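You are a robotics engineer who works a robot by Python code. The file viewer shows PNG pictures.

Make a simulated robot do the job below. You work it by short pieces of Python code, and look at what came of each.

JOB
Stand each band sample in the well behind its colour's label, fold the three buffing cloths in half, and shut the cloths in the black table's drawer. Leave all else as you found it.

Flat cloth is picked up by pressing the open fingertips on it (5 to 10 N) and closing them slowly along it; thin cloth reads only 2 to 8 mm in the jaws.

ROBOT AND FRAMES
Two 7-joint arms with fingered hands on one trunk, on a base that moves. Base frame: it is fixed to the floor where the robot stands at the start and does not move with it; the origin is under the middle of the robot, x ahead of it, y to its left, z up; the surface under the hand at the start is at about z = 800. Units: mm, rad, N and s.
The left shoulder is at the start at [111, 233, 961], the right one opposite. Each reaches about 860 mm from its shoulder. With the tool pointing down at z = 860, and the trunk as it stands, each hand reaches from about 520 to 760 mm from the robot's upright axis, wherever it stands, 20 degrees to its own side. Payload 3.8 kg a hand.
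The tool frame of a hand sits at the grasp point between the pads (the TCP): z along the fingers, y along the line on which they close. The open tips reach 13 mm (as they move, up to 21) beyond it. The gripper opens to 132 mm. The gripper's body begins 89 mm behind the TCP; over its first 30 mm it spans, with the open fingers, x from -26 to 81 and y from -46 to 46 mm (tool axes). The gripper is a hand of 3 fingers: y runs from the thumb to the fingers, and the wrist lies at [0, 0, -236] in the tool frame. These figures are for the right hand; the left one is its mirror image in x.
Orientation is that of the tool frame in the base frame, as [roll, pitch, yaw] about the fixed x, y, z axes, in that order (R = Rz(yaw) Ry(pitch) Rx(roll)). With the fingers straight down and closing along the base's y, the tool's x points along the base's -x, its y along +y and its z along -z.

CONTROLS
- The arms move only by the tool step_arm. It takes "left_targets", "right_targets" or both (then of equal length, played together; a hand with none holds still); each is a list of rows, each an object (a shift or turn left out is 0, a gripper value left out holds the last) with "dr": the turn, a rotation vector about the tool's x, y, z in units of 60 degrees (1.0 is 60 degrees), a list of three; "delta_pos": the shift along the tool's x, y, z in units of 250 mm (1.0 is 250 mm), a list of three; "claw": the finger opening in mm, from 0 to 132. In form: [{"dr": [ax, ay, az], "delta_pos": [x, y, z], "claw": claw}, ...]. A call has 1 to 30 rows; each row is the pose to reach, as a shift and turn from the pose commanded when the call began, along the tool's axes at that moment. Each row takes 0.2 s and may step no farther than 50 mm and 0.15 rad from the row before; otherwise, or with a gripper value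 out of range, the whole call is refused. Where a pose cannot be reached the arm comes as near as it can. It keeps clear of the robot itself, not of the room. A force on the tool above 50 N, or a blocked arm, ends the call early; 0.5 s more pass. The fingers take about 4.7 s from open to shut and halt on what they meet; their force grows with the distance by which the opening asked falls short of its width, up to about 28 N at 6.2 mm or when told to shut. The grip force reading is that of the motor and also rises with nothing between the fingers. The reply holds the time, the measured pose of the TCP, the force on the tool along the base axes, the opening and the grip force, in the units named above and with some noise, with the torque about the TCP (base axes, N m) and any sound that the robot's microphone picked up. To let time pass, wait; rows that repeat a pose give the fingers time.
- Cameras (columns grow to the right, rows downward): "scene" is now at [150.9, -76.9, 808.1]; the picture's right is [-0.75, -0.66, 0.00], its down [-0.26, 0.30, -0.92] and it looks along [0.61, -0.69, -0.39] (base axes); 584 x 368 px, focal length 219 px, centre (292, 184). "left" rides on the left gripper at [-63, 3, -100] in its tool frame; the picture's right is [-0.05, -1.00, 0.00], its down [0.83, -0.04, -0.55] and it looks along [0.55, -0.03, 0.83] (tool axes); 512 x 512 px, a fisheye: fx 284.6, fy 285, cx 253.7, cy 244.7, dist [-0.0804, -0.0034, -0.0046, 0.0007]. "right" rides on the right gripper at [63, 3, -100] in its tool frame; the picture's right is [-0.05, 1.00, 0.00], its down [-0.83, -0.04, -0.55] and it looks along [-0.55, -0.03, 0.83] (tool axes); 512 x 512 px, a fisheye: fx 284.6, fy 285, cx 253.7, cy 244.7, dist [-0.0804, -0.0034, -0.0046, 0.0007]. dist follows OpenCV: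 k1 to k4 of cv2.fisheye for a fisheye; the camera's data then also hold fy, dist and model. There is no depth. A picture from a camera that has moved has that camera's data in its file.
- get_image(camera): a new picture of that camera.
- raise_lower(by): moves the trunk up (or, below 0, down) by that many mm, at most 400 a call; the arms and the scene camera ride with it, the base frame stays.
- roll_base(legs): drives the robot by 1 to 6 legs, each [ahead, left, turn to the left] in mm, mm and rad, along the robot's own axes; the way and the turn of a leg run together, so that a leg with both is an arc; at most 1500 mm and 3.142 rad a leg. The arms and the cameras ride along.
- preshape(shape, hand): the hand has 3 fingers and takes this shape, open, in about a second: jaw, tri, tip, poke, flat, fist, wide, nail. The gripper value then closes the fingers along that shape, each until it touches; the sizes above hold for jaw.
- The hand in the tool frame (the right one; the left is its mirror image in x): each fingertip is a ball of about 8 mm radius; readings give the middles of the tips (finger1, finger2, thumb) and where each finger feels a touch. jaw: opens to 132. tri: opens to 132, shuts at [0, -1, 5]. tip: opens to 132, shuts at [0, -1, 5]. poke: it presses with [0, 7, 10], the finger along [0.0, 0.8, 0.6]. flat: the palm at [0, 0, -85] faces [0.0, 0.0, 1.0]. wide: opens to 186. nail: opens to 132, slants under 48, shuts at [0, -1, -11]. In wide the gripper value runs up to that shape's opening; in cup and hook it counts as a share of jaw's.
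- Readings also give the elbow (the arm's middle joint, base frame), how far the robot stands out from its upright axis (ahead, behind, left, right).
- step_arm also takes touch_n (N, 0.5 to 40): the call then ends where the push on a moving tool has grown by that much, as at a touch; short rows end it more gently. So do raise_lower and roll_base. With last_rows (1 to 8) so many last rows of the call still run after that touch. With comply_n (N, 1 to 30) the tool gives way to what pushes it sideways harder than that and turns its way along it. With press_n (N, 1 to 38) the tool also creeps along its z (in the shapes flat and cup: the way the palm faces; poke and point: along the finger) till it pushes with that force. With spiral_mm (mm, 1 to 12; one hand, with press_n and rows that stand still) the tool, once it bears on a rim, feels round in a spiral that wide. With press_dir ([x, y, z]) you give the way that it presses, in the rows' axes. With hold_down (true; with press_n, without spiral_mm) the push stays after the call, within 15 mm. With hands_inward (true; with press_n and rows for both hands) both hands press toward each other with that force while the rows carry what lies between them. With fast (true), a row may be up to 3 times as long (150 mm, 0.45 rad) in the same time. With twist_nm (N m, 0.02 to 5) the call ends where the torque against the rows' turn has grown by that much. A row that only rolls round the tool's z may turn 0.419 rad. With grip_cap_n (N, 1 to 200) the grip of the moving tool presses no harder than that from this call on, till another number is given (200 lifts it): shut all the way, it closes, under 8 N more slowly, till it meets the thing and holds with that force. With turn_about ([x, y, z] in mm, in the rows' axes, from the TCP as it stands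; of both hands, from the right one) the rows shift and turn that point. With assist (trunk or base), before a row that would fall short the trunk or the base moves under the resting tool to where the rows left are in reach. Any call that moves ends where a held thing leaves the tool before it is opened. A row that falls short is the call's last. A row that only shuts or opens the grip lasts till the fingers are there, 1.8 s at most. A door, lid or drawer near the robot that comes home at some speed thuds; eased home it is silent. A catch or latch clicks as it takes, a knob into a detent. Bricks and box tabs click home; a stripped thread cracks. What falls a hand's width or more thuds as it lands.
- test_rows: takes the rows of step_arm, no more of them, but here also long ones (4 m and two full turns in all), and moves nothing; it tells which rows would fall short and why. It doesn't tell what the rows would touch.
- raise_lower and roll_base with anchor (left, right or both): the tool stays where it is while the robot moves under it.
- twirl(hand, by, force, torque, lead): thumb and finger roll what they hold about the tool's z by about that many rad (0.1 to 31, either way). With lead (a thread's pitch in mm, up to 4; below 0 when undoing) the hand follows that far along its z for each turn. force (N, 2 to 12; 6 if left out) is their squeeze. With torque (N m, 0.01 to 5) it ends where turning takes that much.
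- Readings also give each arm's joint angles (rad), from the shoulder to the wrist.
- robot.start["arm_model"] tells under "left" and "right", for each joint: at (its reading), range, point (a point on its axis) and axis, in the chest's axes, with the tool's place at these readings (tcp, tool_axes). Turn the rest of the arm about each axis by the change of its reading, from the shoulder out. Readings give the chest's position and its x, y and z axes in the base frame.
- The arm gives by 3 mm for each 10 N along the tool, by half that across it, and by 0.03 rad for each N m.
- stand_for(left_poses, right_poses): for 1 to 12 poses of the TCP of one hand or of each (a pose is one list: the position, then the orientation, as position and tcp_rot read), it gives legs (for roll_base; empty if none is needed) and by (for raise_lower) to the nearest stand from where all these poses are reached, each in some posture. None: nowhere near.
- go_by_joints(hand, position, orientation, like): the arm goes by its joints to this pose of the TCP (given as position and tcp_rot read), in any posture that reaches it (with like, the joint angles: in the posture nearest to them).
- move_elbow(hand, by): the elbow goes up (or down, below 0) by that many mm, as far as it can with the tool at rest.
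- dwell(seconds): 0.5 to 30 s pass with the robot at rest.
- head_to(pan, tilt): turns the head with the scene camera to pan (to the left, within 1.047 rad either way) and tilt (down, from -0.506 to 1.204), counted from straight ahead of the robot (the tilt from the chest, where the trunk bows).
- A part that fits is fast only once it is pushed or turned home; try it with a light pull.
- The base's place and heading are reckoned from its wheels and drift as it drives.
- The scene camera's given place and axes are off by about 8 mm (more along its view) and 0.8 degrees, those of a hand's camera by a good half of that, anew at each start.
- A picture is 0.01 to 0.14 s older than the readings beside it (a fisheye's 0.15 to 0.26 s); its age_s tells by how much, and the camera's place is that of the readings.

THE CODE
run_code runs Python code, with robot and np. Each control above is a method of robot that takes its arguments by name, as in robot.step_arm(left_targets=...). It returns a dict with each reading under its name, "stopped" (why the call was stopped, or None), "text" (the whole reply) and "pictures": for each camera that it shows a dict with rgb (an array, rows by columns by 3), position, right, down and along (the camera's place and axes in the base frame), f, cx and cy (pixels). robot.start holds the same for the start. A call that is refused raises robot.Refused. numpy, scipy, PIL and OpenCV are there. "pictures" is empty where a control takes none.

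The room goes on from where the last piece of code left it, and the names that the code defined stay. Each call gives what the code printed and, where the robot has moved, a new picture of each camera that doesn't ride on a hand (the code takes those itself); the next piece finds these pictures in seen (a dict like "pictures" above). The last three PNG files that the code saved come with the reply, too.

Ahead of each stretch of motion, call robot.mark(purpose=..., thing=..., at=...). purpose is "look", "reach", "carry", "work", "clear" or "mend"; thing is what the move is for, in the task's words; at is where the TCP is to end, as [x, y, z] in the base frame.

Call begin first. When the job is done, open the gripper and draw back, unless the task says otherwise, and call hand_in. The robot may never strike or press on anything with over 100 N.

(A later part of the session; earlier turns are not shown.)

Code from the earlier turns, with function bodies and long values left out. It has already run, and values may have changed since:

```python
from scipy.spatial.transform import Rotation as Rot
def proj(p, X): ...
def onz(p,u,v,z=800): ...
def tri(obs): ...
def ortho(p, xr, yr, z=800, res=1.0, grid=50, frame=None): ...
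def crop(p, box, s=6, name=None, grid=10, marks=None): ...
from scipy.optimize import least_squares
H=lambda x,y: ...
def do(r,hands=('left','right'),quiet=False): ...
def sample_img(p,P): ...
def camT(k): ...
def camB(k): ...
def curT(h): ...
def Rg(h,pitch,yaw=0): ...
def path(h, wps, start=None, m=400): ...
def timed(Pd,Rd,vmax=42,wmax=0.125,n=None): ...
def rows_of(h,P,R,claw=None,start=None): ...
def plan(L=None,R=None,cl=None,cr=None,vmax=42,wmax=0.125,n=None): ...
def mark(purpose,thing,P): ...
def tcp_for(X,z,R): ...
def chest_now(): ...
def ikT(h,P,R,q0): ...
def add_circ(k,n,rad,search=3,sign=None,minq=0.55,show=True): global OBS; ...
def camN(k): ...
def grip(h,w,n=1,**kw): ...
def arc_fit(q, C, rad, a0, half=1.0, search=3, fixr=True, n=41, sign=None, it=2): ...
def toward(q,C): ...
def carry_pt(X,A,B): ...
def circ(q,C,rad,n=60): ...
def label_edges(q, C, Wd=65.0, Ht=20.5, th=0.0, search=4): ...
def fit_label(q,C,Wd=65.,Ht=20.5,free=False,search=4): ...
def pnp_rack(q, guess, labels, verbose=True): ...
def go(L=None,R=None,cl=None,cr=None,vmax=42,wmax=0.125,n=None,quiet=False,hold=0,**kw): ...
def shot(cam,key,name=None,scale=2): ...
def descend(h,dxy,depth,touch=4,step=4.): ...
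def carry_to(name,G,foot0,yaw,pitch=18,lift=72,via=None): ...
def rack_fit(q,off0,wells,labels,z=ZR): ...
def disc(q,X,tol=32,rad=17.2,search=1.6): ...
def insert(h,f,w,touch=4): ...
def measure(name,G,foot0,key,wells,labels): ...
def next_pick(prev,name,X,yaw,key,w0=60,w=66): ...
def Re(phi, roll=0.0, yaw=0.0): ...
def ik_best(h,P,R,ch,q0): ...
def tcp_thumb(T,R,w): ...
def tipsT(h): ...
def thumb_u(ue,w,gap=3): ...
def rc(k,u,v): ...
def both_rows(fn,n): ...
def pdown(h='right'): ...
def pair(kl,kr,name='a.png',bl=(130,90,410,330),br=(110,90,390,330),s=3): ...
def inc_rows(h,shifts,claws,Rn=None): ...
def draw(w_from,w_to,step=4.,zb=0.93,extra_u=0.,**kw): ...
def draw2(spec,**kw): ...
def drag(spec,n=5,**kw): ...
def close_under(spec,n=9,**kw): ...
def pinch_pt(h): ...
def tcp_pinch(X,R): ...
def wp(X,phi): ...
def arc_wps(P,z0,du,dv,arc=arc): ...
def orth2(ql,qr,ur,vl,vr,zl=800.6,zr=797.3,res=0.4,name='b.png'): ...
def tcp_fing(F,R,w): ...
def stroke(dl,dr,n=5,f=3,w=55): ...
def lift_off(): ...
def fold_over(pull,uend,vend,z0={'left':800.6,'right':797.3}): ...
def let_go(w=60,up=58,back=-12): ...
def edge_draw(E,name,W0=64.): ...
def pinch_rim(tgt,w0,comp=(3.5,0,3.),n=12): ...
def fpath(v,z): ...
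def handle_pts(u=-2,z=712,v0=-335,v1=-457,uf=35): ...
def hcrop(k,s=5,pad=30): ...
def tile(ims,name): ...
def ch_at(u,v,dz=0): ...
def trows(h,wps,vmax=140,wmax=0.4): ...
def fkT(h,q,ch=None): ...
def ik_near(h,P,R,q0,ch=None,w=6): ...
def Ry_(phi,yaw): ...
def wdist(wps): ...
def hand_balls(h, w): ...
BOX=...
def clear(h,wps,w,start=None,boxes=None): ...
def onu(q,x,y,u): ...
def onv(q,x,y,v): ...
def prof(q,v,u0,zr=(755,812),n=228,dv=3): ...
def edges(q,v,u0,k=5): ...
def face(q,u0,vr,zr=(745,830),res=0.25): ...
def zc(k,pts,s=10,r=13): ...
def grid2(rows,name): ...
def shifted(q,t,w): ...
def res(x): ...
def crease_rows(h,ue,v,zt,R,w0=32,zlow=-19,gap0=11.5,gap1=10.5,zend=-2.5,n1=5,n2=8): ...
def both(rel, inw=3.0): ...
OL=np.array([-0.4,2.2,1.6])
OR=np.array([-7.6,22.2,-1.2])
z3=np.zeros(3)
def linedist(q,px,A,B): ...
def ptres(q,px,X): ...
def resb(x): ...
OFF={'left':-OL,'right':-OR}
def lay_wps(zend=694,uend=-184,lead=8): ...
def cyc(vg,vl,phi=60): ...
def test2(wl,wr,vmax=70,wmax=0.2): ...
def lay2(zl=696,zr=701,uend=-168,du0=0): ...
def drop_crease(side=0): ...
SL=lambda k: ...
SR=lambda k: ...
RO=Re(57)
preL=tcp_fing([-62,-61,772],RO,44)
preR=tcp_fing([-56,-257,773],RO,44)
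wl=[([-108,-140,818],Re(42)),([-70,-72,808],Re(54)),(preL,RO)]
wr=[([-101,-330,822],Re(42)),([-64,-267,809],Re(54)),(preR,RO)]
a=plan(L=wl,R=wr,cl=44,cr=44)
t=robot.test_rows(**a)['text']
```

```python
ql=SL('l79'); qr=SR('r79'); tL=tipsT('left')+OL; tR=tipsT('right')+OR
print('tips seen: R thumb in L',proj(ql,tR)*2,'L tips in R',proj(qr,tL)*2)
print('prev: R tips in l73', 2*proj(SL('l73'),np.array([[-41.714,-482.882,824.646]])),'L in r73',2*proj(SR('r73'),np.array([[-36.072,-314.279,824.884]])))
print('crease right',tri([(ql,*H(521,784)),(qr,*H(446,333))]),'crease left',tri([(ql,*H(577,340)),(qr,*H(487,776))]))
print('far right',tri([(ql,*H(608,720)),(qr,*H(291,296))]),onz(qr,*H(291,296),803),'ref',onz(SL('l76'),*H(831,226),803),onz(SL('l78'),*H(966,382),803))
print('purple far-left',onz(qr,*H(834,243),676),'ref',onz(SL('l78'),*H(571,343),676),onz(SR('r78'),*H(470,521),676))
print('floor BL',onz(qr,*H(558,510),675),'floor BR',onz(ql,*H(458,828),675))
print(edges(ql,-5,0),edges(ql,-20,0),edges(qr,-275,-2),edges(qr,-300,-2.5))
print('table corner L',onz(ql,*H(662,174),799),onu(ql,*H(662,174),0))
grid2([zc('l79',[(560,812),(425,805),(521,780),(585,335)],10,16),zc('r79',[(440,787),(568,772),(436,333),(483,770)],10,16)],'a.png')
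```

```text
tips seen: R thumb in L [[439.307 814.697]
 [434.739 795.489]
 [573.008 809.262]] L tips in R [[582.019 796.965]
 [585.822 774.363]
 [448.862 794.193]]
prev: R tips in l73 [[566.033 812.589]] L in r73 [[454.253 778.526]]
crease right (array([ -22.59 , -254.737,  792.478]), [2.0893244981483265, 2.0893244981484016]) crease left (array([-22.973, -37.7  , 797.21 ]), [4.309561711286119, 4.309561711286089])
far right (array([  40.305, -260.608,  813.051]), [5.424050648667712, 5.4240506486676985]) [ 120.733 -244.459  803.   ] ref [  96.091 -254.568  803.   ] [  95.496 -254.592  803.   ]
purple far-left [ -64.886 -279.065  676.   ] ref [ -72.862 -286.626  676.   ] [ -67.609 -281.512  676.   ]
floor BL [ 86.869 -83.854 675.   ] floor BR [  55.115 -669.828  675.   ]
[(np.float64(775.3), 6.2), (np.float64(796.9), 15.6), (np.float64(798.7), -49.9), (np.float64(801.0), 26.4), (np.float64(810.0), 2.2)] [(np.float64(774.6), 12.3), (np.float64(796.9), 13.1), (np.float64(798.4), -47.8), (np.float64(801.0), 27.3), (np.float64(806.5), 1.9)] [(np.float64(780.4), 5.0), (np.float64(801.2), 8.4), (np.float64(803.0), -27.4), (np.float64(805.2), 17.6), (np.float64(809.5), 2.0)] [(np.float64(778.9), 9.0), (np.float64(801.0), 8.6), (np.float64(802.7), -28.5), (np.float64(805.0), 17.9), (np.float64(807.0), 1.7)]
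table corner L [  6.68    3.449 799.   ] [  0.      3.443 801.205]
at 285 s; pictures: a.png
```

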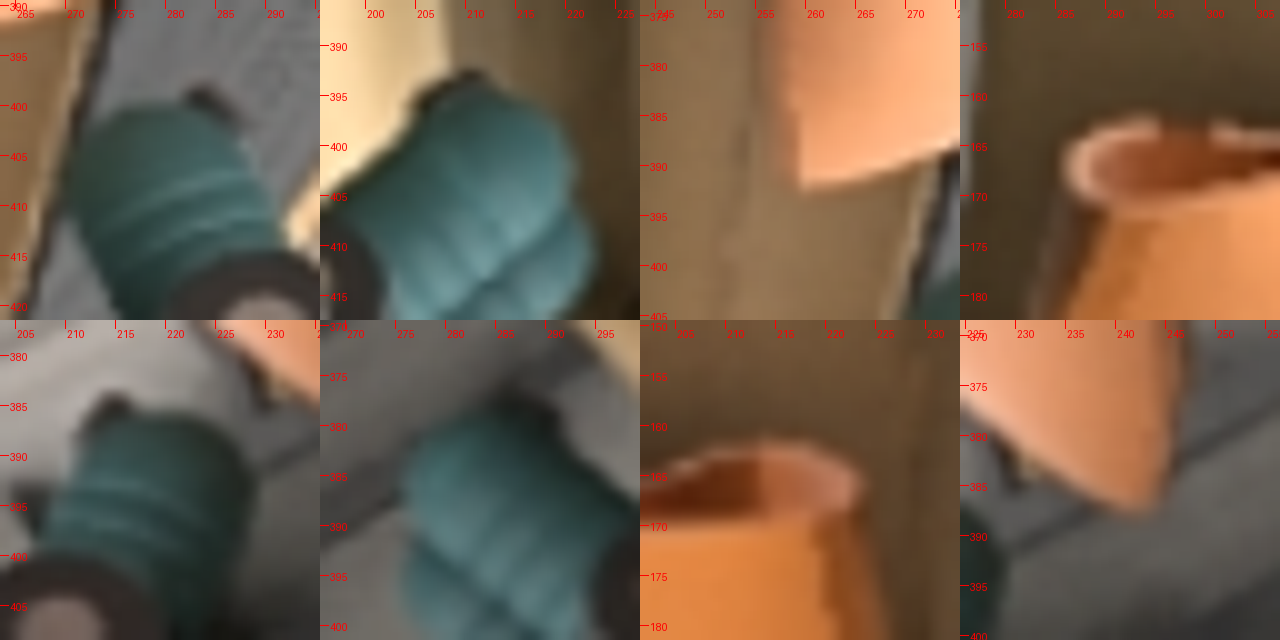

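```python
CM={k:(SL(k) if k[0]=='l' else SR(k)) for k in ['l73','l76','l78','r73','r76','r78','l79','r79']}
O2={'ofr':{'l73':(716,190),'l76':(831,226),'l78':(966,382),'r73':(405,657),'r76':(328,668),'r79':(291,296)},
    'ocr':{'l73':(561,192),'l76':(603,201),'l78':(832,384),'r76':(477,730),'r78':(316,666),'l79':(518,784),'r79':(445,335)},
    'ocl':{'l79':(580,340),'r79':(486,776),'r78':(394,822)},
    'pfl':{'l78':(571,343),'r78':(470,521),'r79':(834,243)},'pfl2':{'l78':(579,356),'r78':(464,514),'r79':(822,222)},
    'BL':{'r73':(572,712),'r79':(558,510),'l78':(802,68),'r78':(343,664)},'BR':{'l73':(440,735),'l79':(458,828),'l78':(645,725)},
    'rackR':{'l73':(742,332),'l76':(902,392),'r73':(268,343),'r76':(96,415),'r79':(224,128)},
    'rackL':{'l73':(765,47),'r73':(350,604),'l79':(783,308),'r79':(266,418)}}
nm=list(O2); ks=list(CM); X0=np.array([tri([(CM[k],*H(*p)) for k,p in O2[n].items()])[0] for n in nm])
TIPS=[('l79','r79',tR[2],(279,407.5)),('l79','r79',tR[1],(213,402)),('r79','l79',tL[2],(220.5,394)),('r79','l79',tL[1],(283,386.5)),
      ('l73','r73',np.array([-41.714,-482.882,824.646]),H(562,810)),('r73','l73',np.array([-36.072,-314.279,824.884]),H(460,776))]
EDG=[('l73',[-3,-275,800.4]),('r73',[-6,-530,799.7]),('r73',[-6,-560,799.4]),('l79',[0,-5,801]),('l79',[0,-20,801]),('r79',[-2,-275,805.2]),('r79',[-2.5,-300,805.0])]
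for k,v in [('l76',-285),('l76',-330),('l78',-290),('l78',-400),('r76',-540),('r78',-450),('r78',-350)]:
    e=edges(CM[k],v,-3); i=int(np.argmin([g for z,g in e])); print(k,v,e); EDG.append((k,[-3,v,e[i][0]+2.2]))
EDG=[(k,proj(CM[k],np.array(p,float))) for k,p in EDG]; n_=len(ks)
def res(x):
    T=dict(zip(ks,x[:3*n_].reshape(-1,3))); Wv=dict(zip(ks,x[3*n_:6*n_].reshape(-1,3))); ue0,sl=x[6*n_:6*n_+2]; X=x[6*n_+2:].reshape(-1,3); out=[]
    C={k:shifted(CM[k],T[k],Wv[k]) for k in CM}
    for i,n in enumerate(nm):
        for k,p in O2[n].items(): out+=list((proj(C[k],X[i])-H(*p))/1.3)
    for k,k2,t,p in TIPS: out+=list((proj(C[k],C[k2]['position']+Rot.from_rotvec(Wv[k2]).as_matrix()@(t-CM[k2]['position']))-p)/1.5)
    for k,p in EDG: out.append(linedist(C[k],p,np.array([ue0,-300,800.]),np.array([ue0+sl*100,-200,800.]))/0.7)
    out+=list(x[3*n_:6*n_]/0.006)+list(x[:3]/0.5)+list(x[3:3*n_]/4)
    return np.array(out)
s=least_squares(res,np.concatenate([np.zeros(6*n_),[-3,0.01],X0.ravel()]),loss='soft_l1'); x=s.x
T=dict(zip(ks,x[:3*n_].reshape(-1,3))); Wv=dict(zip(ks,x[3*n_:6*n_].reshape(-1,3))); print('rim',x[6*n_:6*n_+2])
for k in ks: print(k,T[k].round(1),Wv[k].round(3))
for n,p in zip(nm,x[6*n_+2:].reshape(-1,3)): print(n,p.round(1))
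print(np.abs(s.fun).round(0).astype(int))
for k,tp in (('l79',tL),('r79',tR)):
    o=CM[k]['position']+T[k]+(tp-CM[k]['position'])@Rot.from_rotvec(Wv[k]).as_matrix().T; print(k,'tips in map',o.round(1).tolist(),'extra offset',(o-tp).mean(0).round(1))
```

```text
l76 -285 [(np.float64(759.8), 3.6), (np.float64(774.1), 13.5), (np.float64(796.2), 10.6), (np.float64(797.9), -30.5), (np.float64(799.9), 21.1)]
l76 -330 [(np.float64(757.0), -16.0), (np.float64(763.3), 27.2), (np.float64(766.6), -25.2), (np.float64(797.2), -19.7), (np.float64(799.2), 20.7)]
l78 -290 [(np.float64(773.1), 6.2), (np.float64(793.2), -3.2), (np.float64(795.4), 12.8), (np.float64(797.2), -30.6), (np.float64(799.2), 20.0)]
l78 -400 [(np.float64(765.8), 3.1), (np.float64(793.9), 12.9), (np.float64(796.2), -30.9), (np.float64(798.2), 17.4), (np.float64(808.2), -7.2)]
r76 -540 [(np.float64(767.6), 6.0), (np.float64(780.4), 1.6), (np.float64(790.7), 11.2), (np.float64(792.7), -37.1), (np.float64(794.7), 19.0)]
r78 -450 [(np.float64(771.3), 4.0), (np.float64(774.1), -1.3), (np.float64(793.2), 9.6), (np.float64(795.2), -28.5), (np.float64(797.2), 15.6)]
r78 -350 [(np.float64(756.8), 2.0), (np.float64(766.3), -1.8), (np.float64(782.4), 2.4), (np.float64(784.6), -3.3), (np.float64(797.9), -5.8)]
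rim [-5.092  0.034]
l73 [-0.   0.  -0.1] [ 0.001 -0.     0.007]
l76 [ 0.7  1.7 -1.8] [-0.003 -0.005  0.001]
l78 [ 2.2  1.1 -2.1] [ 0.005 -0.003 -0.001]
r73 [ 1.2  2.6 -1.6] [ 0.012  0.007 -0.002]
r76 [-2.3 -1.   0.1] [ 0.001  0.01  -0.001]
r78 [-0.7 -1.6 -0.9] [-0.006  0.001  0.003]
l79 [ 3.4 -1.6 -0.4] [ 0.001  0.002 -0.004]
r79 [-3.6 -4.9 -4.6] [-0.002 -0.001  0.002]
ofr [  94. -253.  803.]
ocr [ -21.2 -258.   788.1]
ocl [-22.8 -39.  794.2]
pfl [ -69.7 -284.6  674. ]
pfl2 [ -66.  -290.9  676.3]
BL [ 73.3 -98.4 677.8]
BR [  62.5 -688.8  672.2]
rackR [ 401.1 -386.6  794.4]
rackL [339.2 -95.6 801.6]
[ 0  0  1  0  0  0  0  0  2  1  0  1  0  0  0  0  1  0  1  0  0  0  0  0  0  1  0  0  1  1  1  0  0  0  0  0  0  0  0  0  1  0  1  0  0  1  0  0  1  0  1  2  1
  0  1  0  0  0  1  1  5  1  3  0  3  1  1  1  1  1  1  2  3  0  0  1  0  1  2  0  2  1  1  0  1  1  1  1  1  0  0  0  0  0  0  2 27  0  0  0  0  0  0  0  1  1
  1  0  1  1  0  2  1  0  0  2  0  1  0  1  0  0  1  0  0  0  0  0  0  0  0  0  1  0  1  0  1  0  1  0  0  0  0  0  1  0  0  1  1  1]
l79 tips in map [[-59.8, -48.2, 772.8], [-59.0, -72.2, 771.9], [-27.2, -60.3, 824.5]] extra offset [ 3.  -1.9 -0.6]
r79 tips in map [[-67.5, -252.0, 767.2], [-67.6, -228.5, 766.7], [-35.4, -239.6, 818.0]] extra offset [-3.7 -5.  -4.7]
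at 285 s; pictures: none, as the robot has not moved
```

```python
qlc=shifted(CM['l79'],T['l79'],Wv['l79']); print([onu(qlc,*H(x_,y_),-20).round(0) for x_,y_ in [(566,380),(553,430),(543,490),(535,560)]])
rl,El=crease_rows('left',-1.0,-61,799.6,RO,w0=44,zlow=-28,gap0=11.5,gap1=12,zend=-1.5,n2=10); rr,Er=crease_rows('right',7.5,-254,806.5,RO,w0=44,zlow=-33,gap0=11.5,gap1=12,zend=-2,n2=10); print(El,Er)
t=robot.test_rows(left_targets=rl,right_targets=rr)['text']; print(t)
if 'fall short' not in t:
    mark('reach','orange buffing cloth',El)
    r=do(robot.step_arm(left_targets=rl,right_targets=rr)); print(r['left_fingertips'],r['right_fingertips'],r.get('left_touch'),r.get('right_touch')); print(tipsT('left'),tipsT('right'))
    ql=shot('left','l80','b.png'); qr=shot('right','r80','c.png')
```

```text
[array([-20., -51., 790.]), array([-20., -65., 787.]), array([-20., -84., 786.]), array([ -20., -109.,  785.])]
[-12.836 -61.    807.533] [  -4.336 -254.     813.933]
every row is in reach
left fingertips at the last pose, as now bent (base frame): [[292.0, -60.0, 780.0], [286.0, -83.0, 779.0], [320.0, -80.0, 832.0]]
right fingertips at the last pose, as now bent (base frame): [[242.0, -271.0, 786.0], [249.0, -248.0, 786.0], [277.0, -269.0, 838.0]]
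t 289.2 stopped: None
  left T [-12.6 -61.4 808.2] rot [-2.145 -0.005 -1.839] F [0.6, -1.5, 1.7] M [-0.06, 0.06, -0.18] w 6.8 gf 28.1 q [ 0.84  1.32 -0.65  1.96  0.31 -0.84 -1.92] el [-438.  125.  991.]
  right T [  -3.7 -253.8  814. ] rot [-2.149 -0.002 -1.848] F [-0.1, 2.7, 0.4] M [-0.06, -0.11, -0.06] w 8.6 gf 28.4 q [ 2.26  0.04 -2.11  1.2  -2.23  1.07  2.12] el [-276. -478. 1124.]
  >> left joints allow a turn about the tool's z of: [2.269, -6.283]
  >> right joints allow a turn about the tool's z of: [1.396, -5.236]
[[-11.7, 8.0, 3.2], [12.1, 6.1, 2.8], [0.0, -6.0, 1.0]] [[11.5, 9.1, 2.1], [-11.8, 8.0, 3.3], [0.2, -6.5, 1.4]] None None
[[-14.281 -49.737 799.686]
 [-13.495 -73.525 801.618]
 [ -8.48  -61.35  812.695]] [[  -6.945 -265.268  805.255]
 [  -5.218 -241.976  805.473]
 [   1.053 -253.982  818.679]]
at 289 s; pictures: scene, b.png, c.png
```

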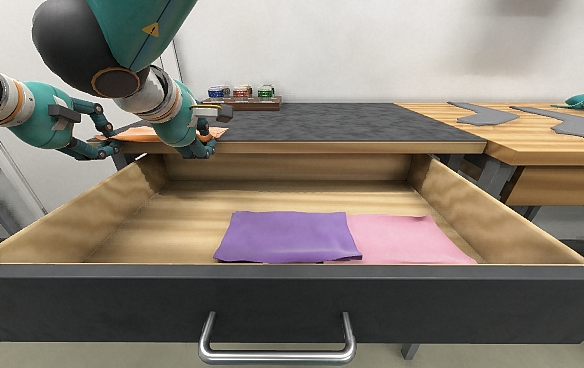

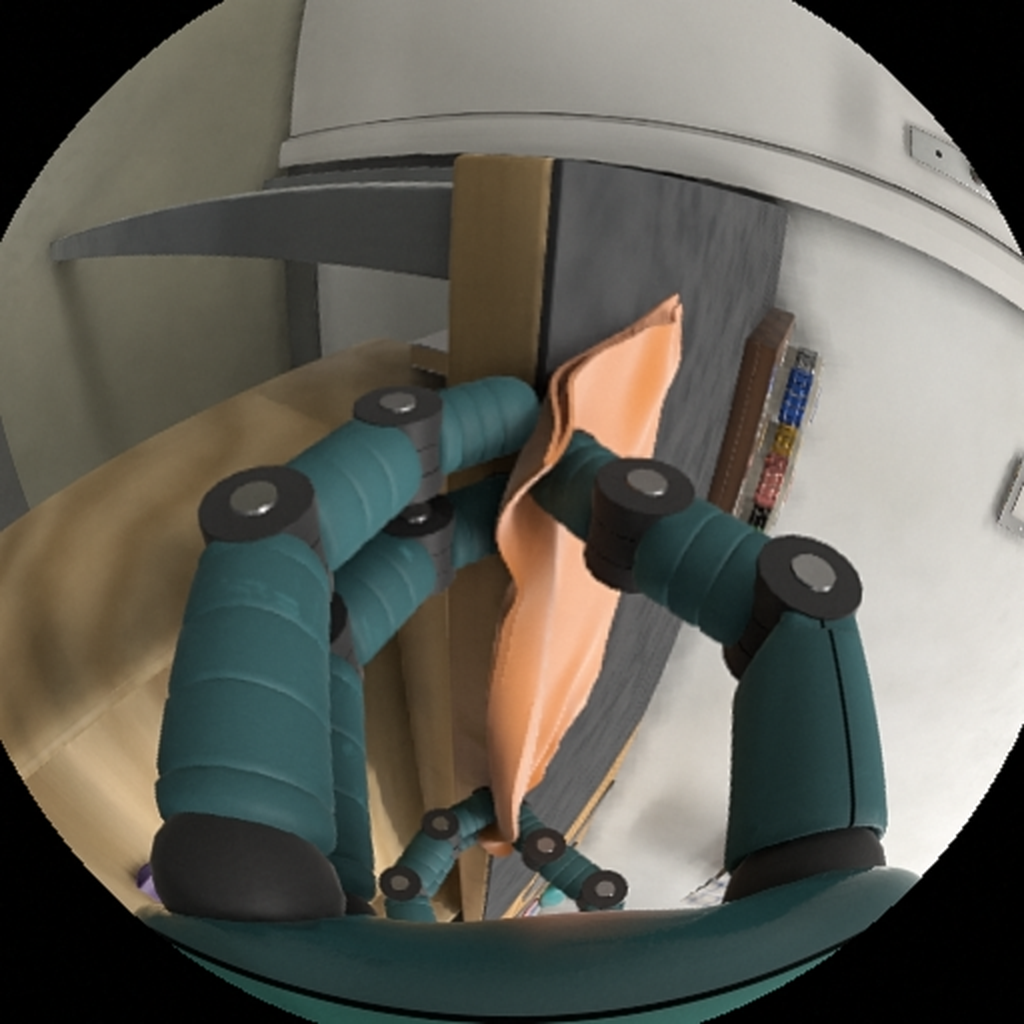

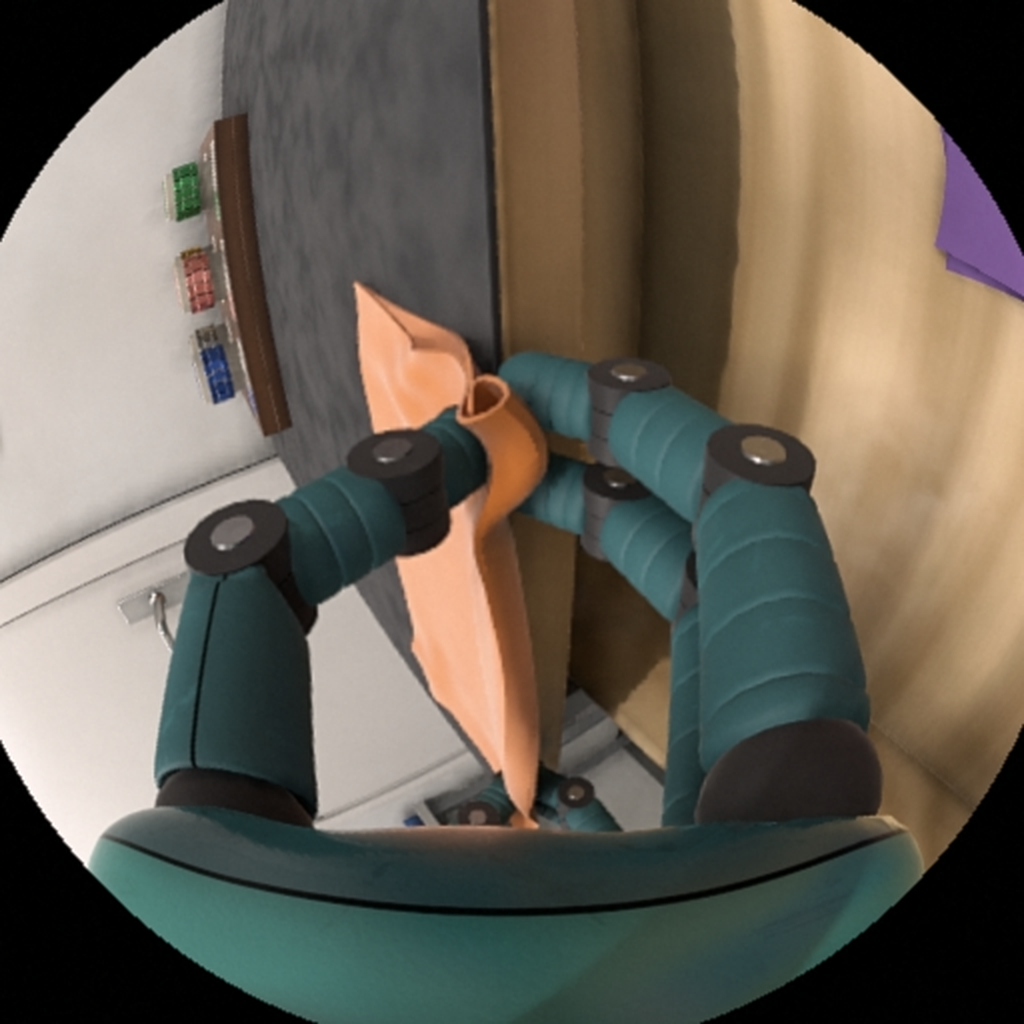

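```python
wl,wr=both([((-4,0,18),56),((-30,0,66),49),((-60,-8,90),42),((-70,-55,88),38),((-66,-79,62),35),((-54,-82,20),33)],3.)
print(clear('left',wl,0),clear('right',wr,0))
a=plan(L=wl,R=wr,cl=0,cr=0,vmax=22); print(len(a['left_targets'])); t=robot.test_rows(**a)['text']; print(t)
if 'fall short' not in t:
    mark('carry','orange buffing cloth',[-160,-146,696])
    r=do(robot.step_arm(**a)); r=do(robot.dwell(seconds=0.5),quiet=True)
    ql=shot('left','l81','b.png'); qr=shot('right','r81','c.png')
```

```text
{'slab': (1, [-13.0, -61.0, 808.0], 0), 'lwall': (28, [-13.0, -61.0, 808.0], 4)} {'slab': (0, [-4.0, -254.0, 814.0], 7)}
14
every row is in reach
left fingertips at the last pose, as now bent (base frame): [[224.0, -129.0, 821.0], [219.0, -152.0, 822.0], [231.0, -143.0, 830.0]]
right fingertips at the last pose, as now bent (base frame): [[175.0, -335.0, 826.0], [183.0, -312.0, 827.0], [190.0, -326.0, 836.0]]
t 292.4 stopped: None
  left T [ -67.  -146.   827.4] rot [-2.565  0.003 -1.847] F [0.2, 0.1, 0.1] M [-0.04, 0.09, -0.07] w 5.8 gf 27.6 q [ 1.19  1.25 -0.75  2.06  0.87 -1.34 -2.07] el [-373.   94. 1013.]
  right T [ -57.2 -333.2  834.2] rot [-2.56   0.003 -1.838] F [-0.6, 1.1, -0.2] M [-0.09, -0.13, -0.05] w 8.3 gf 28.1 q [ 2.35  0.42 -1.97  1.56 -1.86  0.99  1.81] el [-254. -580. 1189.]
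  >> left joints allow a turn about the tool's z of: [1.047, -6.283]
  >> right joints allow a turn about the tool's z of: [1.92, -4.887]
at 293 s; pictures: scene, b.png, c.png
```

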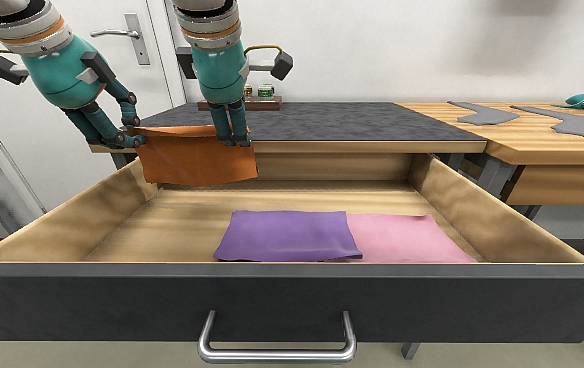

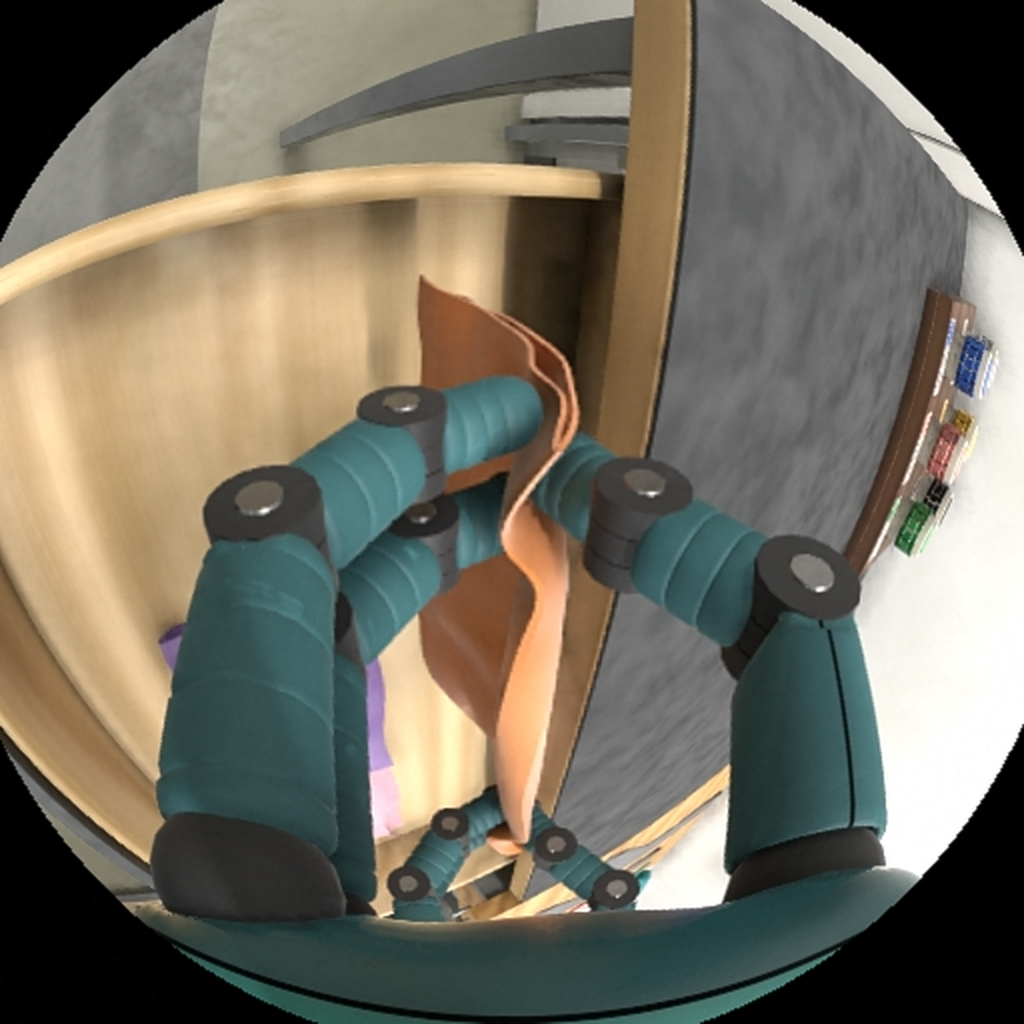

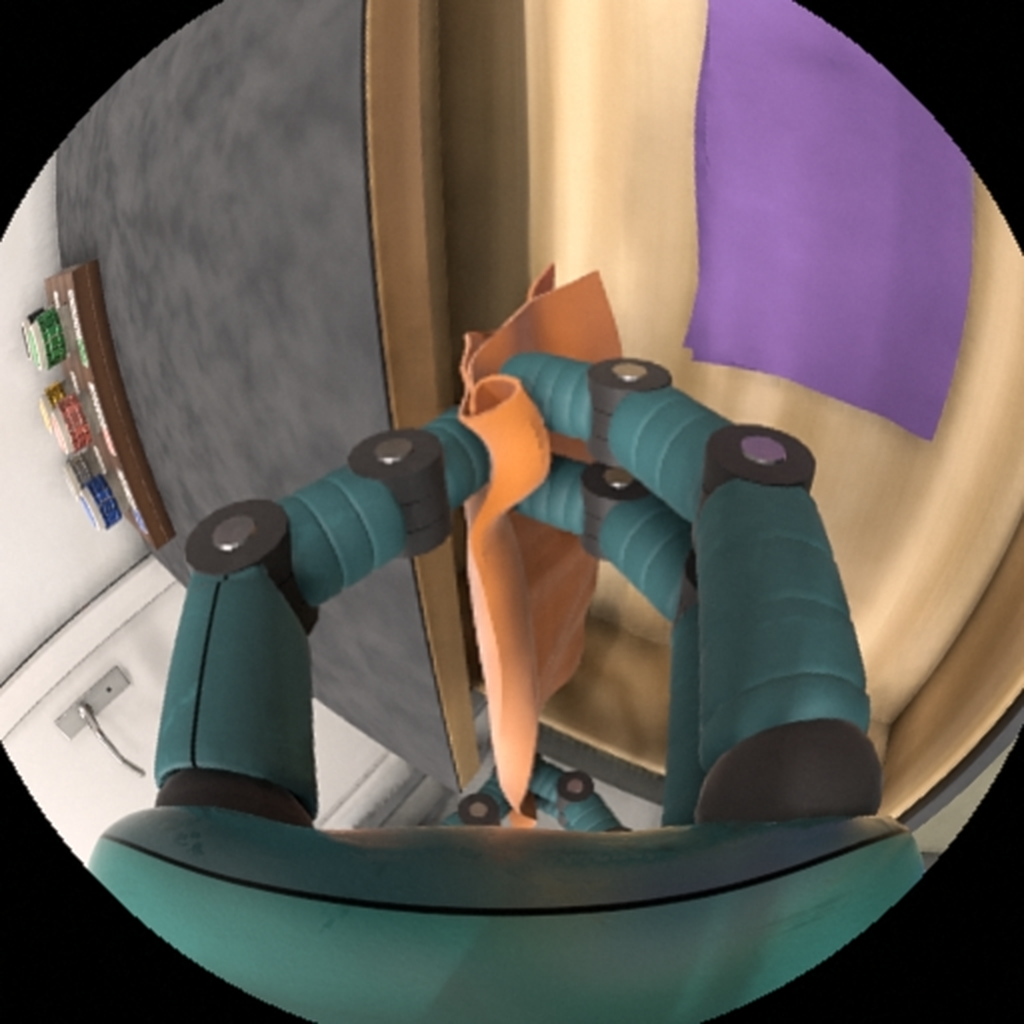

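```python
ql=SL('l81'); qr=shifted(camN('r81'),OR+[-2.5,-3,-3.5],z3)
print('tail left',tri([(ql,*H(421,276)),(qr,*H(578,668))]),'wall',onz(ql,*H(400,199),758),onz(ql,*H(100,262),758),'purple',onz(qr,*H(692,360),675))
OL2=OL+[1,0,0]; OR2=OR+[-2.5,-3,-3.5]
vl=curT('left')[0][1]; vr=curT('right')[0][1]
f=lambda ze:[(-58,803,32),(-62,786,31),(-75,770,30),(-94,751,28),(-117,729,25),(-139,ze+11,22),(-155,ze,20)]
wl=[(np.array([u-OL2[0],vl,z-OL2[2]]),Re(p)) for u,z,p in f(696)]; wr=[(np.array([u-OR2[0],vr,z-OR2[2]]),Re(p)) for u,z,p in f(701)]
print(clear('left',wl,0),clear('right',wr,0))
a=plan(L=wl,R=wr,cl=0,cr=0,vmax=14); print(len(a['left_targets'])); t=robot.test_rows(**a)['text']; print(t)
if 'fall short' not in t:
    r=do(robot.step_arm(**a)); r=do(robot.dwell(seconds=0.5),quiet=True)
    ql=shot('left','l82','b.png'); qr=shot('right','r82','c.png')
```

```text
tail left (array([ -48.317, -122.375,  736.934]), [2.1609462982735974, 2.160946298273551]) wall [-66.389 -93.127 758.   ] [-150.646  -92.11   758.   ] purple [ -69.061 -283.927  675.   ]
{'slab': (34, [-61.0, -146.0, 789.0], 16), 'fwall': (34, [-156.0, -146.0, 694.0], 6), 'lwall': (23, [-105.0, -146.0, 739.0], 11), 'floor': (4, [-156.0, -146.0, 694.0], 0)} {'slab': (32, [-51.0, -333.0, 792.0], 16), 'floor': (13, [-145.0, -333.0, 706.0], 0)}
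15
every row is in reach
left fingertips at the last pose, as now bent (base frame): [[138.0, -105.0, 690.0], [133.0, -129.0, 690.0], [146.0, -120.0, 696.0]]
right fingertips at the last pose, as now bent (base frame): [[89.0, -311.0, 699.0], [97.0, -288.0, 701.0], [104.0, -302.0, 707.0]]
t 296.3 stopped: None
  left T [-156.2 -146.3  694.7] rot [-2.792  0.    -1.843] F [0.2, -0.3, 0.0] M [-0.02, 0.06, -0.04] w 5.8 gf 28.2 q [ 0.99  1.19 -0.88  2.08  0.8  -1.28 -2.01] el [-402.   98.  968.]
  right T [-145.6 -332.4  705.5] rot [-2.796  0.004 -1.847] F [-0.3, 0.9, -0.2] M [-0.06, -0.09, 0.0] w 8.3 gf 28.2 q [ 2.14  0.32 -1.99  1.57 -1.87  0.95  1.89] el [-243. -567. 1113.]
  >> left joints allow a turn about the tool's z of: [1.222, -5.934]
  >> right joints allow a turn about the tool's z of: [1.92, -4.887]
at 297 s; pictures: scene, b.png, c.png
```

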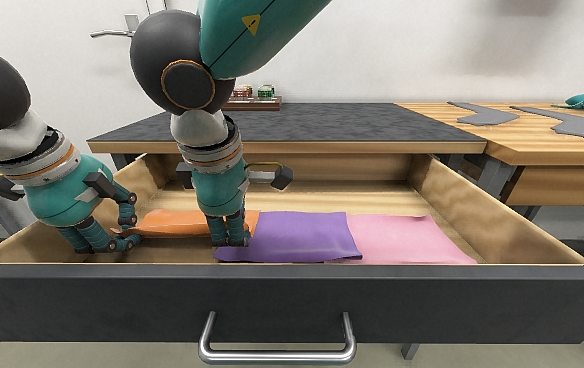

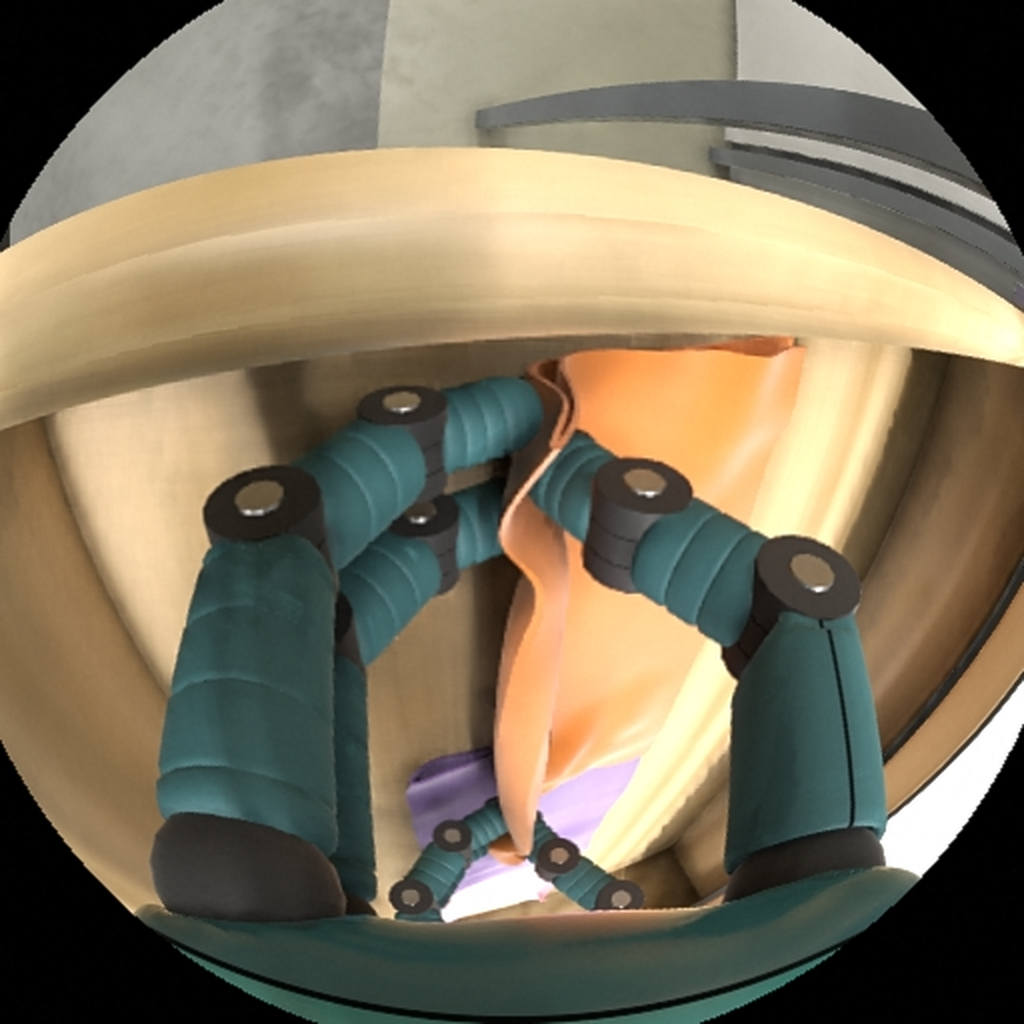

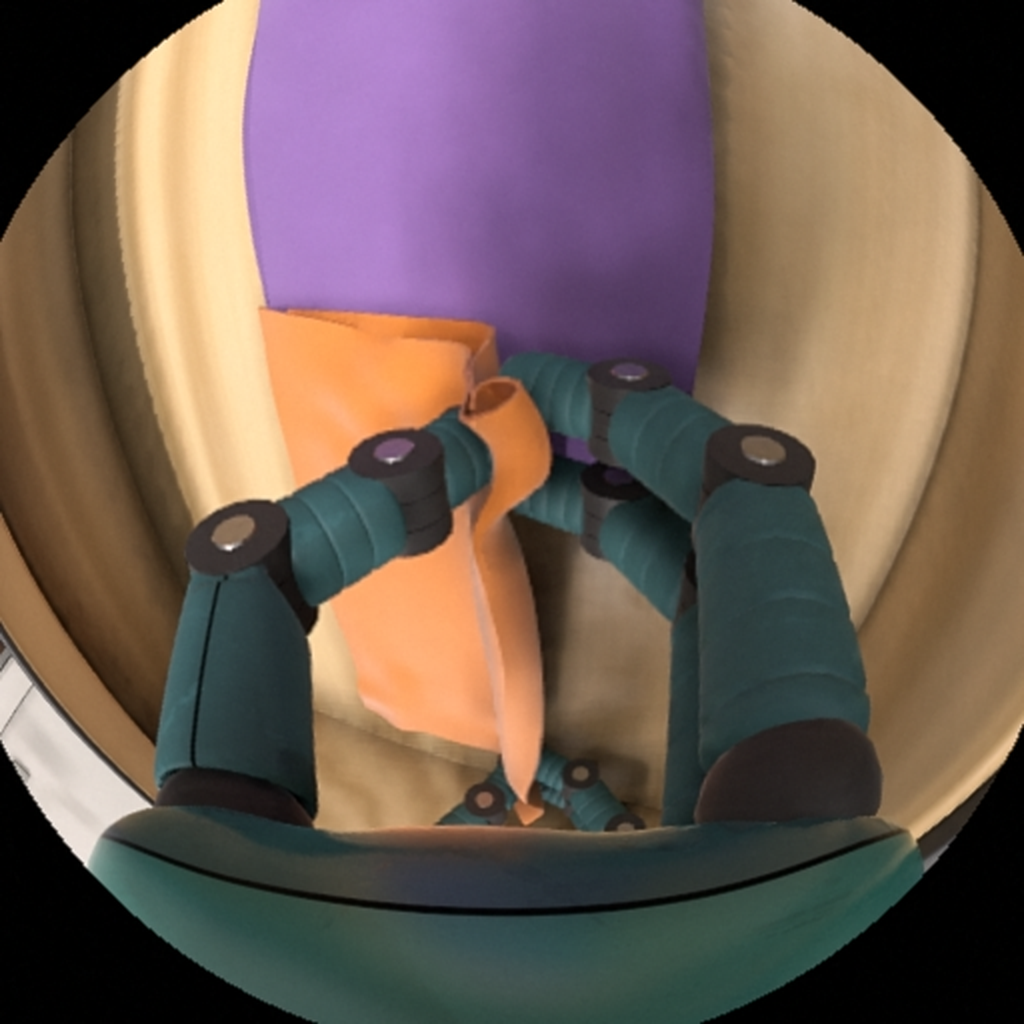

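```python
seq=[(-3,1,6),(-7,2,12),(-11,4,18),(-15,8,24),(-18,15,26),(-19,27,26),(-18,45,26),(-15,68,26),(-11,94,26),(-8,116,26),(-6,128,26)]
sv=np.array([0,0,0,0,0,0,0,0.1,0.35,0.75,1])*-30
sh=[[u,v,z] for (u,z,w),v in zip(seq,sv)]; ws=[w for u,z,w in seq]
mark('clear','orange buffing cloth',curT('left')[0]+sh[-1])
r=do(robot.step_arm(left_targets=inc_rows('left',sh,ws),right_targets=inc_rows('right',sh,ws)))
r=do(robot.dwell(seconds=0.5),quiet=True)
ql=shot('left','l83','b.png'); qr=shot('right','r83','c.png'); qs=shot('scene','s83','a.png')
```

```text
t 299.5 stopped: None
  left T [-161.8 -175.1  823.2] rot [-2.793 -0.002 -1.843] F [0.3, 0.3, -0.1] M [-0.02, 0.07, -0.05] w 23.8 gf 0.1 q [ 1.21  1.25 -0.76  2.25  1.08 -1.55 -1.93] el [-371.   94. 1020.]
  right T [-151.5 -362.8  833.8] rot [-2.798  0.002 -1.85 ] F [-0.4, 0.7, -0.3] M [-0.1, -0.09, -0.02] w 27.4 gf 0.0 q [ 2.36  0.55 -1.89  1.82 -1.68  1.05  1.8 ] el [-255. -619. 1208.]
  >> left joints allow a turn about the tool's z of: [1.047, -5.236]
  >> right joints allow a turn about the tool's z of: [1.222, -4.712]
at 300 s; pictures: scene, b.png, c.png, a.png
```

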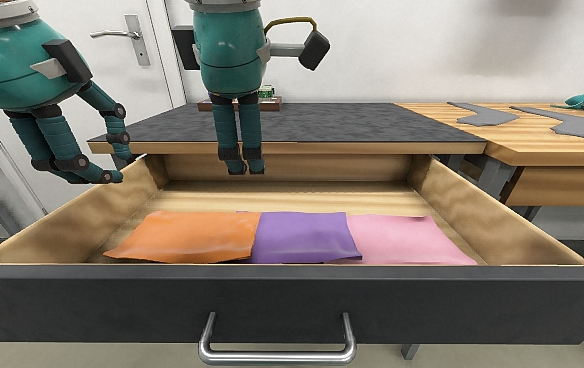

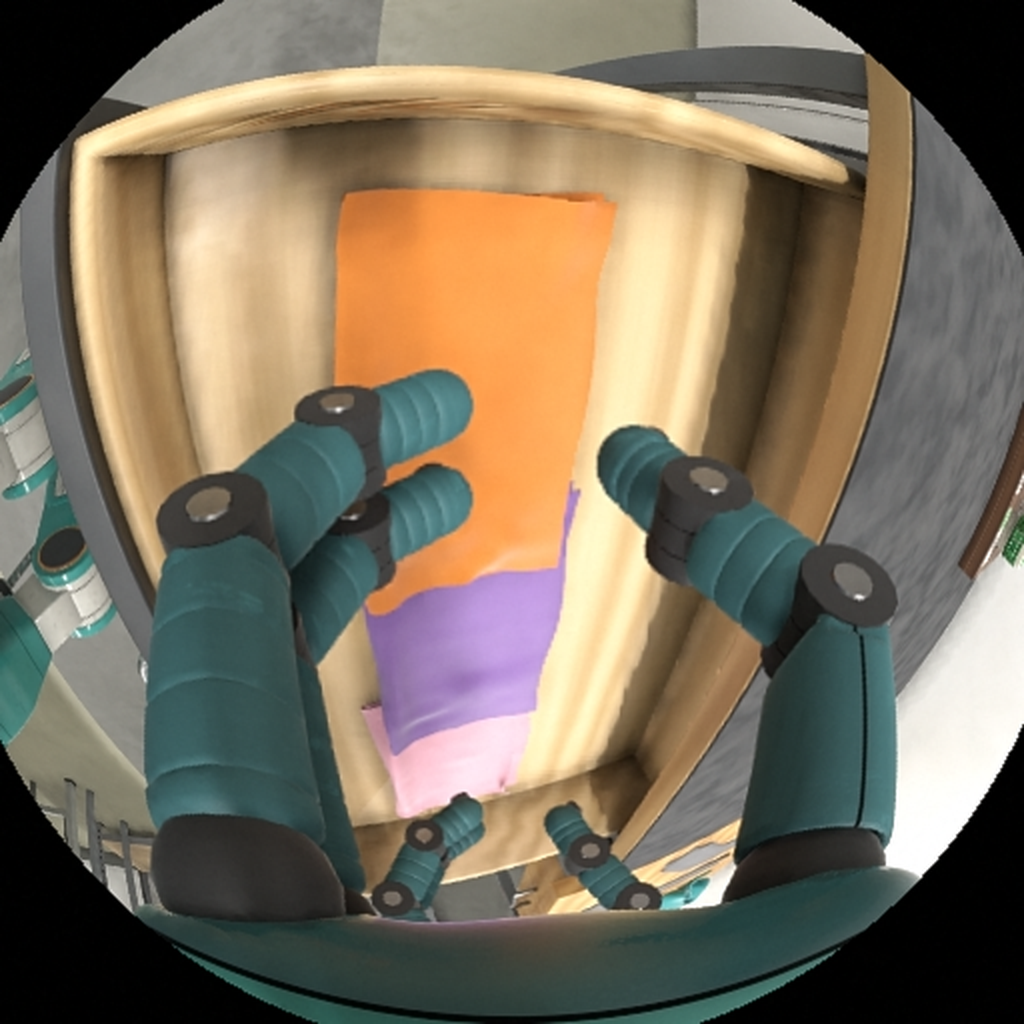

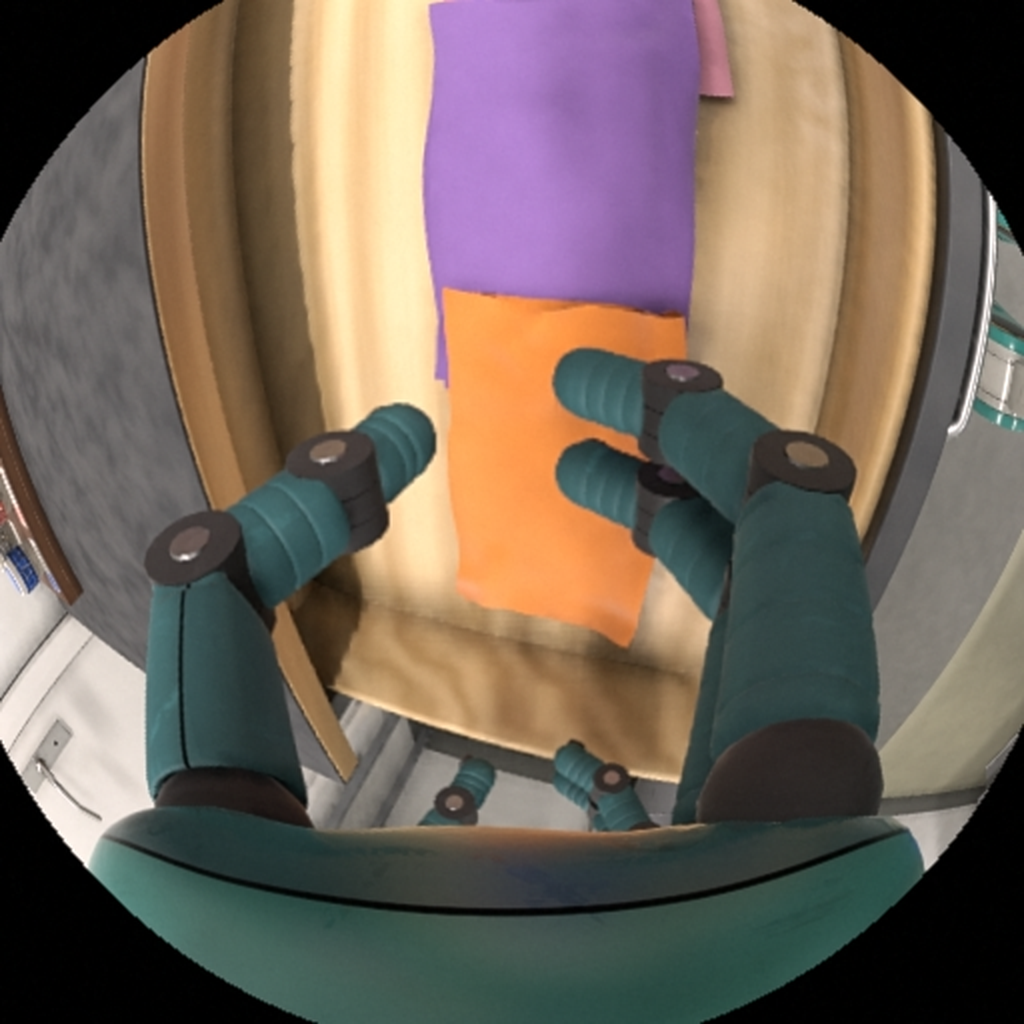

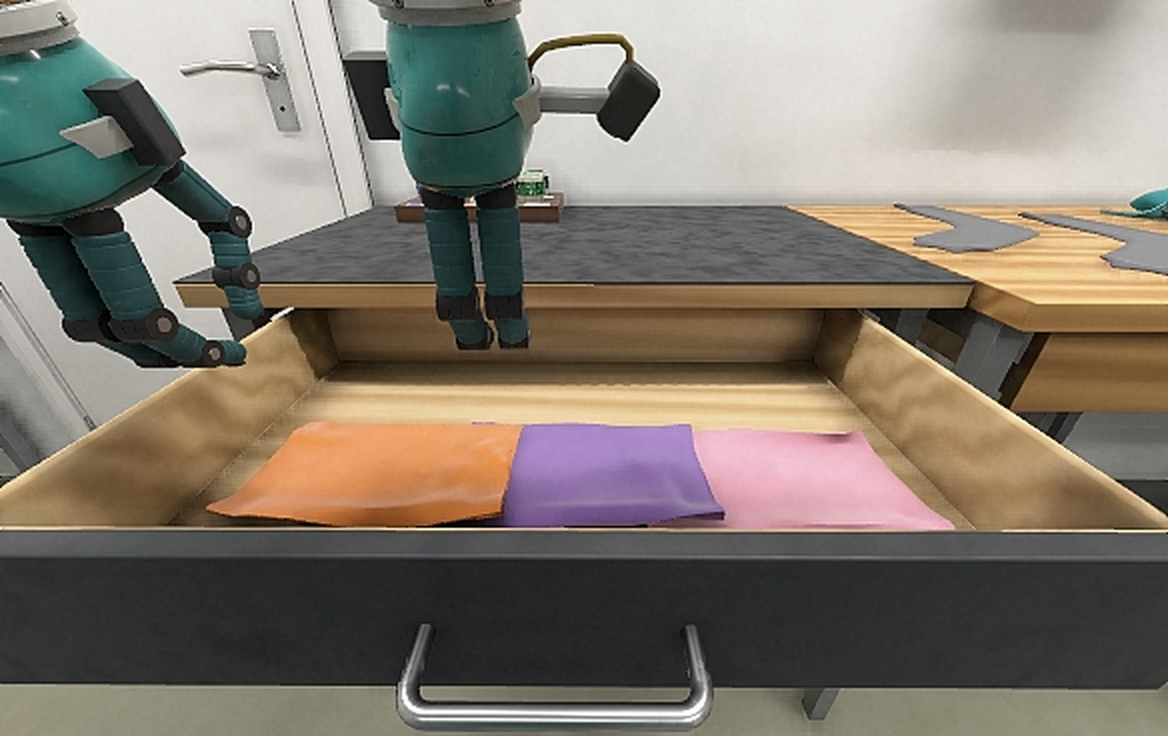

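```python
tile([ortho(SL('l83'),(-270,-20),(-400,-80),679,0.5,20),ortho(SR('r78'),(-270,-20),(-560,-260),679,0.5,20),ortho(SR('r71'),(-270,-20),(-700,-420),679,0.5,20)],'a.png')
qr=shifted(camN('r83'),OR2,z3); qs=camN('s83')
print('front top outer edge',onz(qr,*H(983,250),765),onz(qr,*H(935,470),765),'inner',onz(qr,*H(949,250),765),'handle',onz(qr,*H(990,300),712))
OFF['right']=-OR2
for yaw in (10,20,30):
  for phi in (60,70):
    RP=Ry_(phi,yaw)
    wr=[([-255,-440,836],Ry_(35,yaw*0.5)),([-326,-508,800],Ry_(phi-12,yaw)),([-328,-527,712],Ry_(phi-2,yaw)),([-305,-528,695],RP),([-150,-530,695],RP),([25,-533,695],RP),([-60,-533,695],RP)]
    rows=trows('right',wr,60,0.15); print(yaw,phi,len(rows),robot.test_rows(right_targets=rows)['text'].split('\n')[0][:200])
    print('   ',clear('right',wr[:3],0),clear('right',wr[4:6],0,start=(np.array(wr[3][0],float),RP),boxes={'slab':([-8,-800,772],[600,20,800])}))
```

```text
(1800, 500)
front top outer edge [-297.991 -403.355  765.   ] [-293.975 -322.819  765.   ] inner [-282.713 -398.291  765.   ] handle [-336.51  -381.413  712.   ]
10 60 15 right hand would fall short: row 4, 5, 6, 7, 8, 9, 10, 11, 12, 13, 14, 15 (row 4: joint 4, 7 at its end (1 is at the shoulder); short by 38.0 mm and 0.087 rad; another posture of the arm reaches the l
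    {'front': (25, [-327.0, -520.0, 768.0], 14), 'handle': (26, [-328.0, -526.0, 736.0], 7)} {'slab': (11, [25.0, -533.0, 695.0], 19)}
10 70 16 right hand would fall short: row 4, 5, 6, 7, 8, 9, 10, 11, 12, 13, 14, 15, 16 (row 4: joint 4, 7 at its end (1 is at the shoulder); short by 24.0 mm and 0.07 rad; another posture of the arm reaches th
    {'front': (26, [-327.0, -521.0, 766.0], 14), 'handle': (26, [-328.0, -526.0, 736.0], 7)} {'slab': (17, [25.0, -533.0, 695.0], 18)}
20 60 16 right hand would fall short: row 4, 5, 6, 7, 8, 9, 10, 11, 12, 13, 14, 15, 16 (row 4: joint 4 at its end (1 is at the shoulder); short by 34.0 mm and 0.087 rad; another posture of the arm reaches the 
    {'front': (26, [-327.0, -520.0, 768.0], 14), 'handle': (27, [-328.0, -526.0, 736.0], 7)} {'slab': (9, [25.0, -533.0, 695.0], 19)}
20 70 17 right hand would fall short: row 4, 5, 6, 7, 8, 9, 10, 11, 12, 13, 14, 15, 16, 17 (row 4: joint 4, 7 at its end (1 is at the shoulder); short by 21.0 mm and 0.07 rad; another posture of the arm reache
    {'front': (27, [-327.0, -521.0, 766.0], 14), 'handle': (26, [-328.0, -526.0, 736.0], 7)} {'slab': (17, [25.0, -533.0, 695.0], 18)}
30 60 16 right hand would fall short: row 4, 5, 6, 7, 8, 9, 10, 11, 12, 13, 14, 15, 16 (row 4: joint 4 at its end (1 is at the shoulder); short by 23.0 mm and 0.07 rad; another posture of the arm reaches the l
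    {'front': (26, [-327.0, -520.0, 768.0], 14), 'handle': (29, [-328.0, -526.0, 736.0], 7)} {'slab': (8, [25.0, -533.0, 695.0], 19)}
30 70 17 right hand would fall short: row 4, 5, 6, 7, 8, 9, 10, 11, 12, 13, 14, 15, 16, 17 (row 4: joint 4 at its end (1 is at the shoulder); short by 17.0 mm and 0.052 rad; another posture of the arm reaches 
    {'front': (27, [-327.0, -521.0, 766.0], 14), 'handle': (27, [-328.0, -526.0, 736.0], 7)} {'slab': (17, [25.0, -533.0, 695.0], 18)}
at 300 s; pictures: scene, a.png
```

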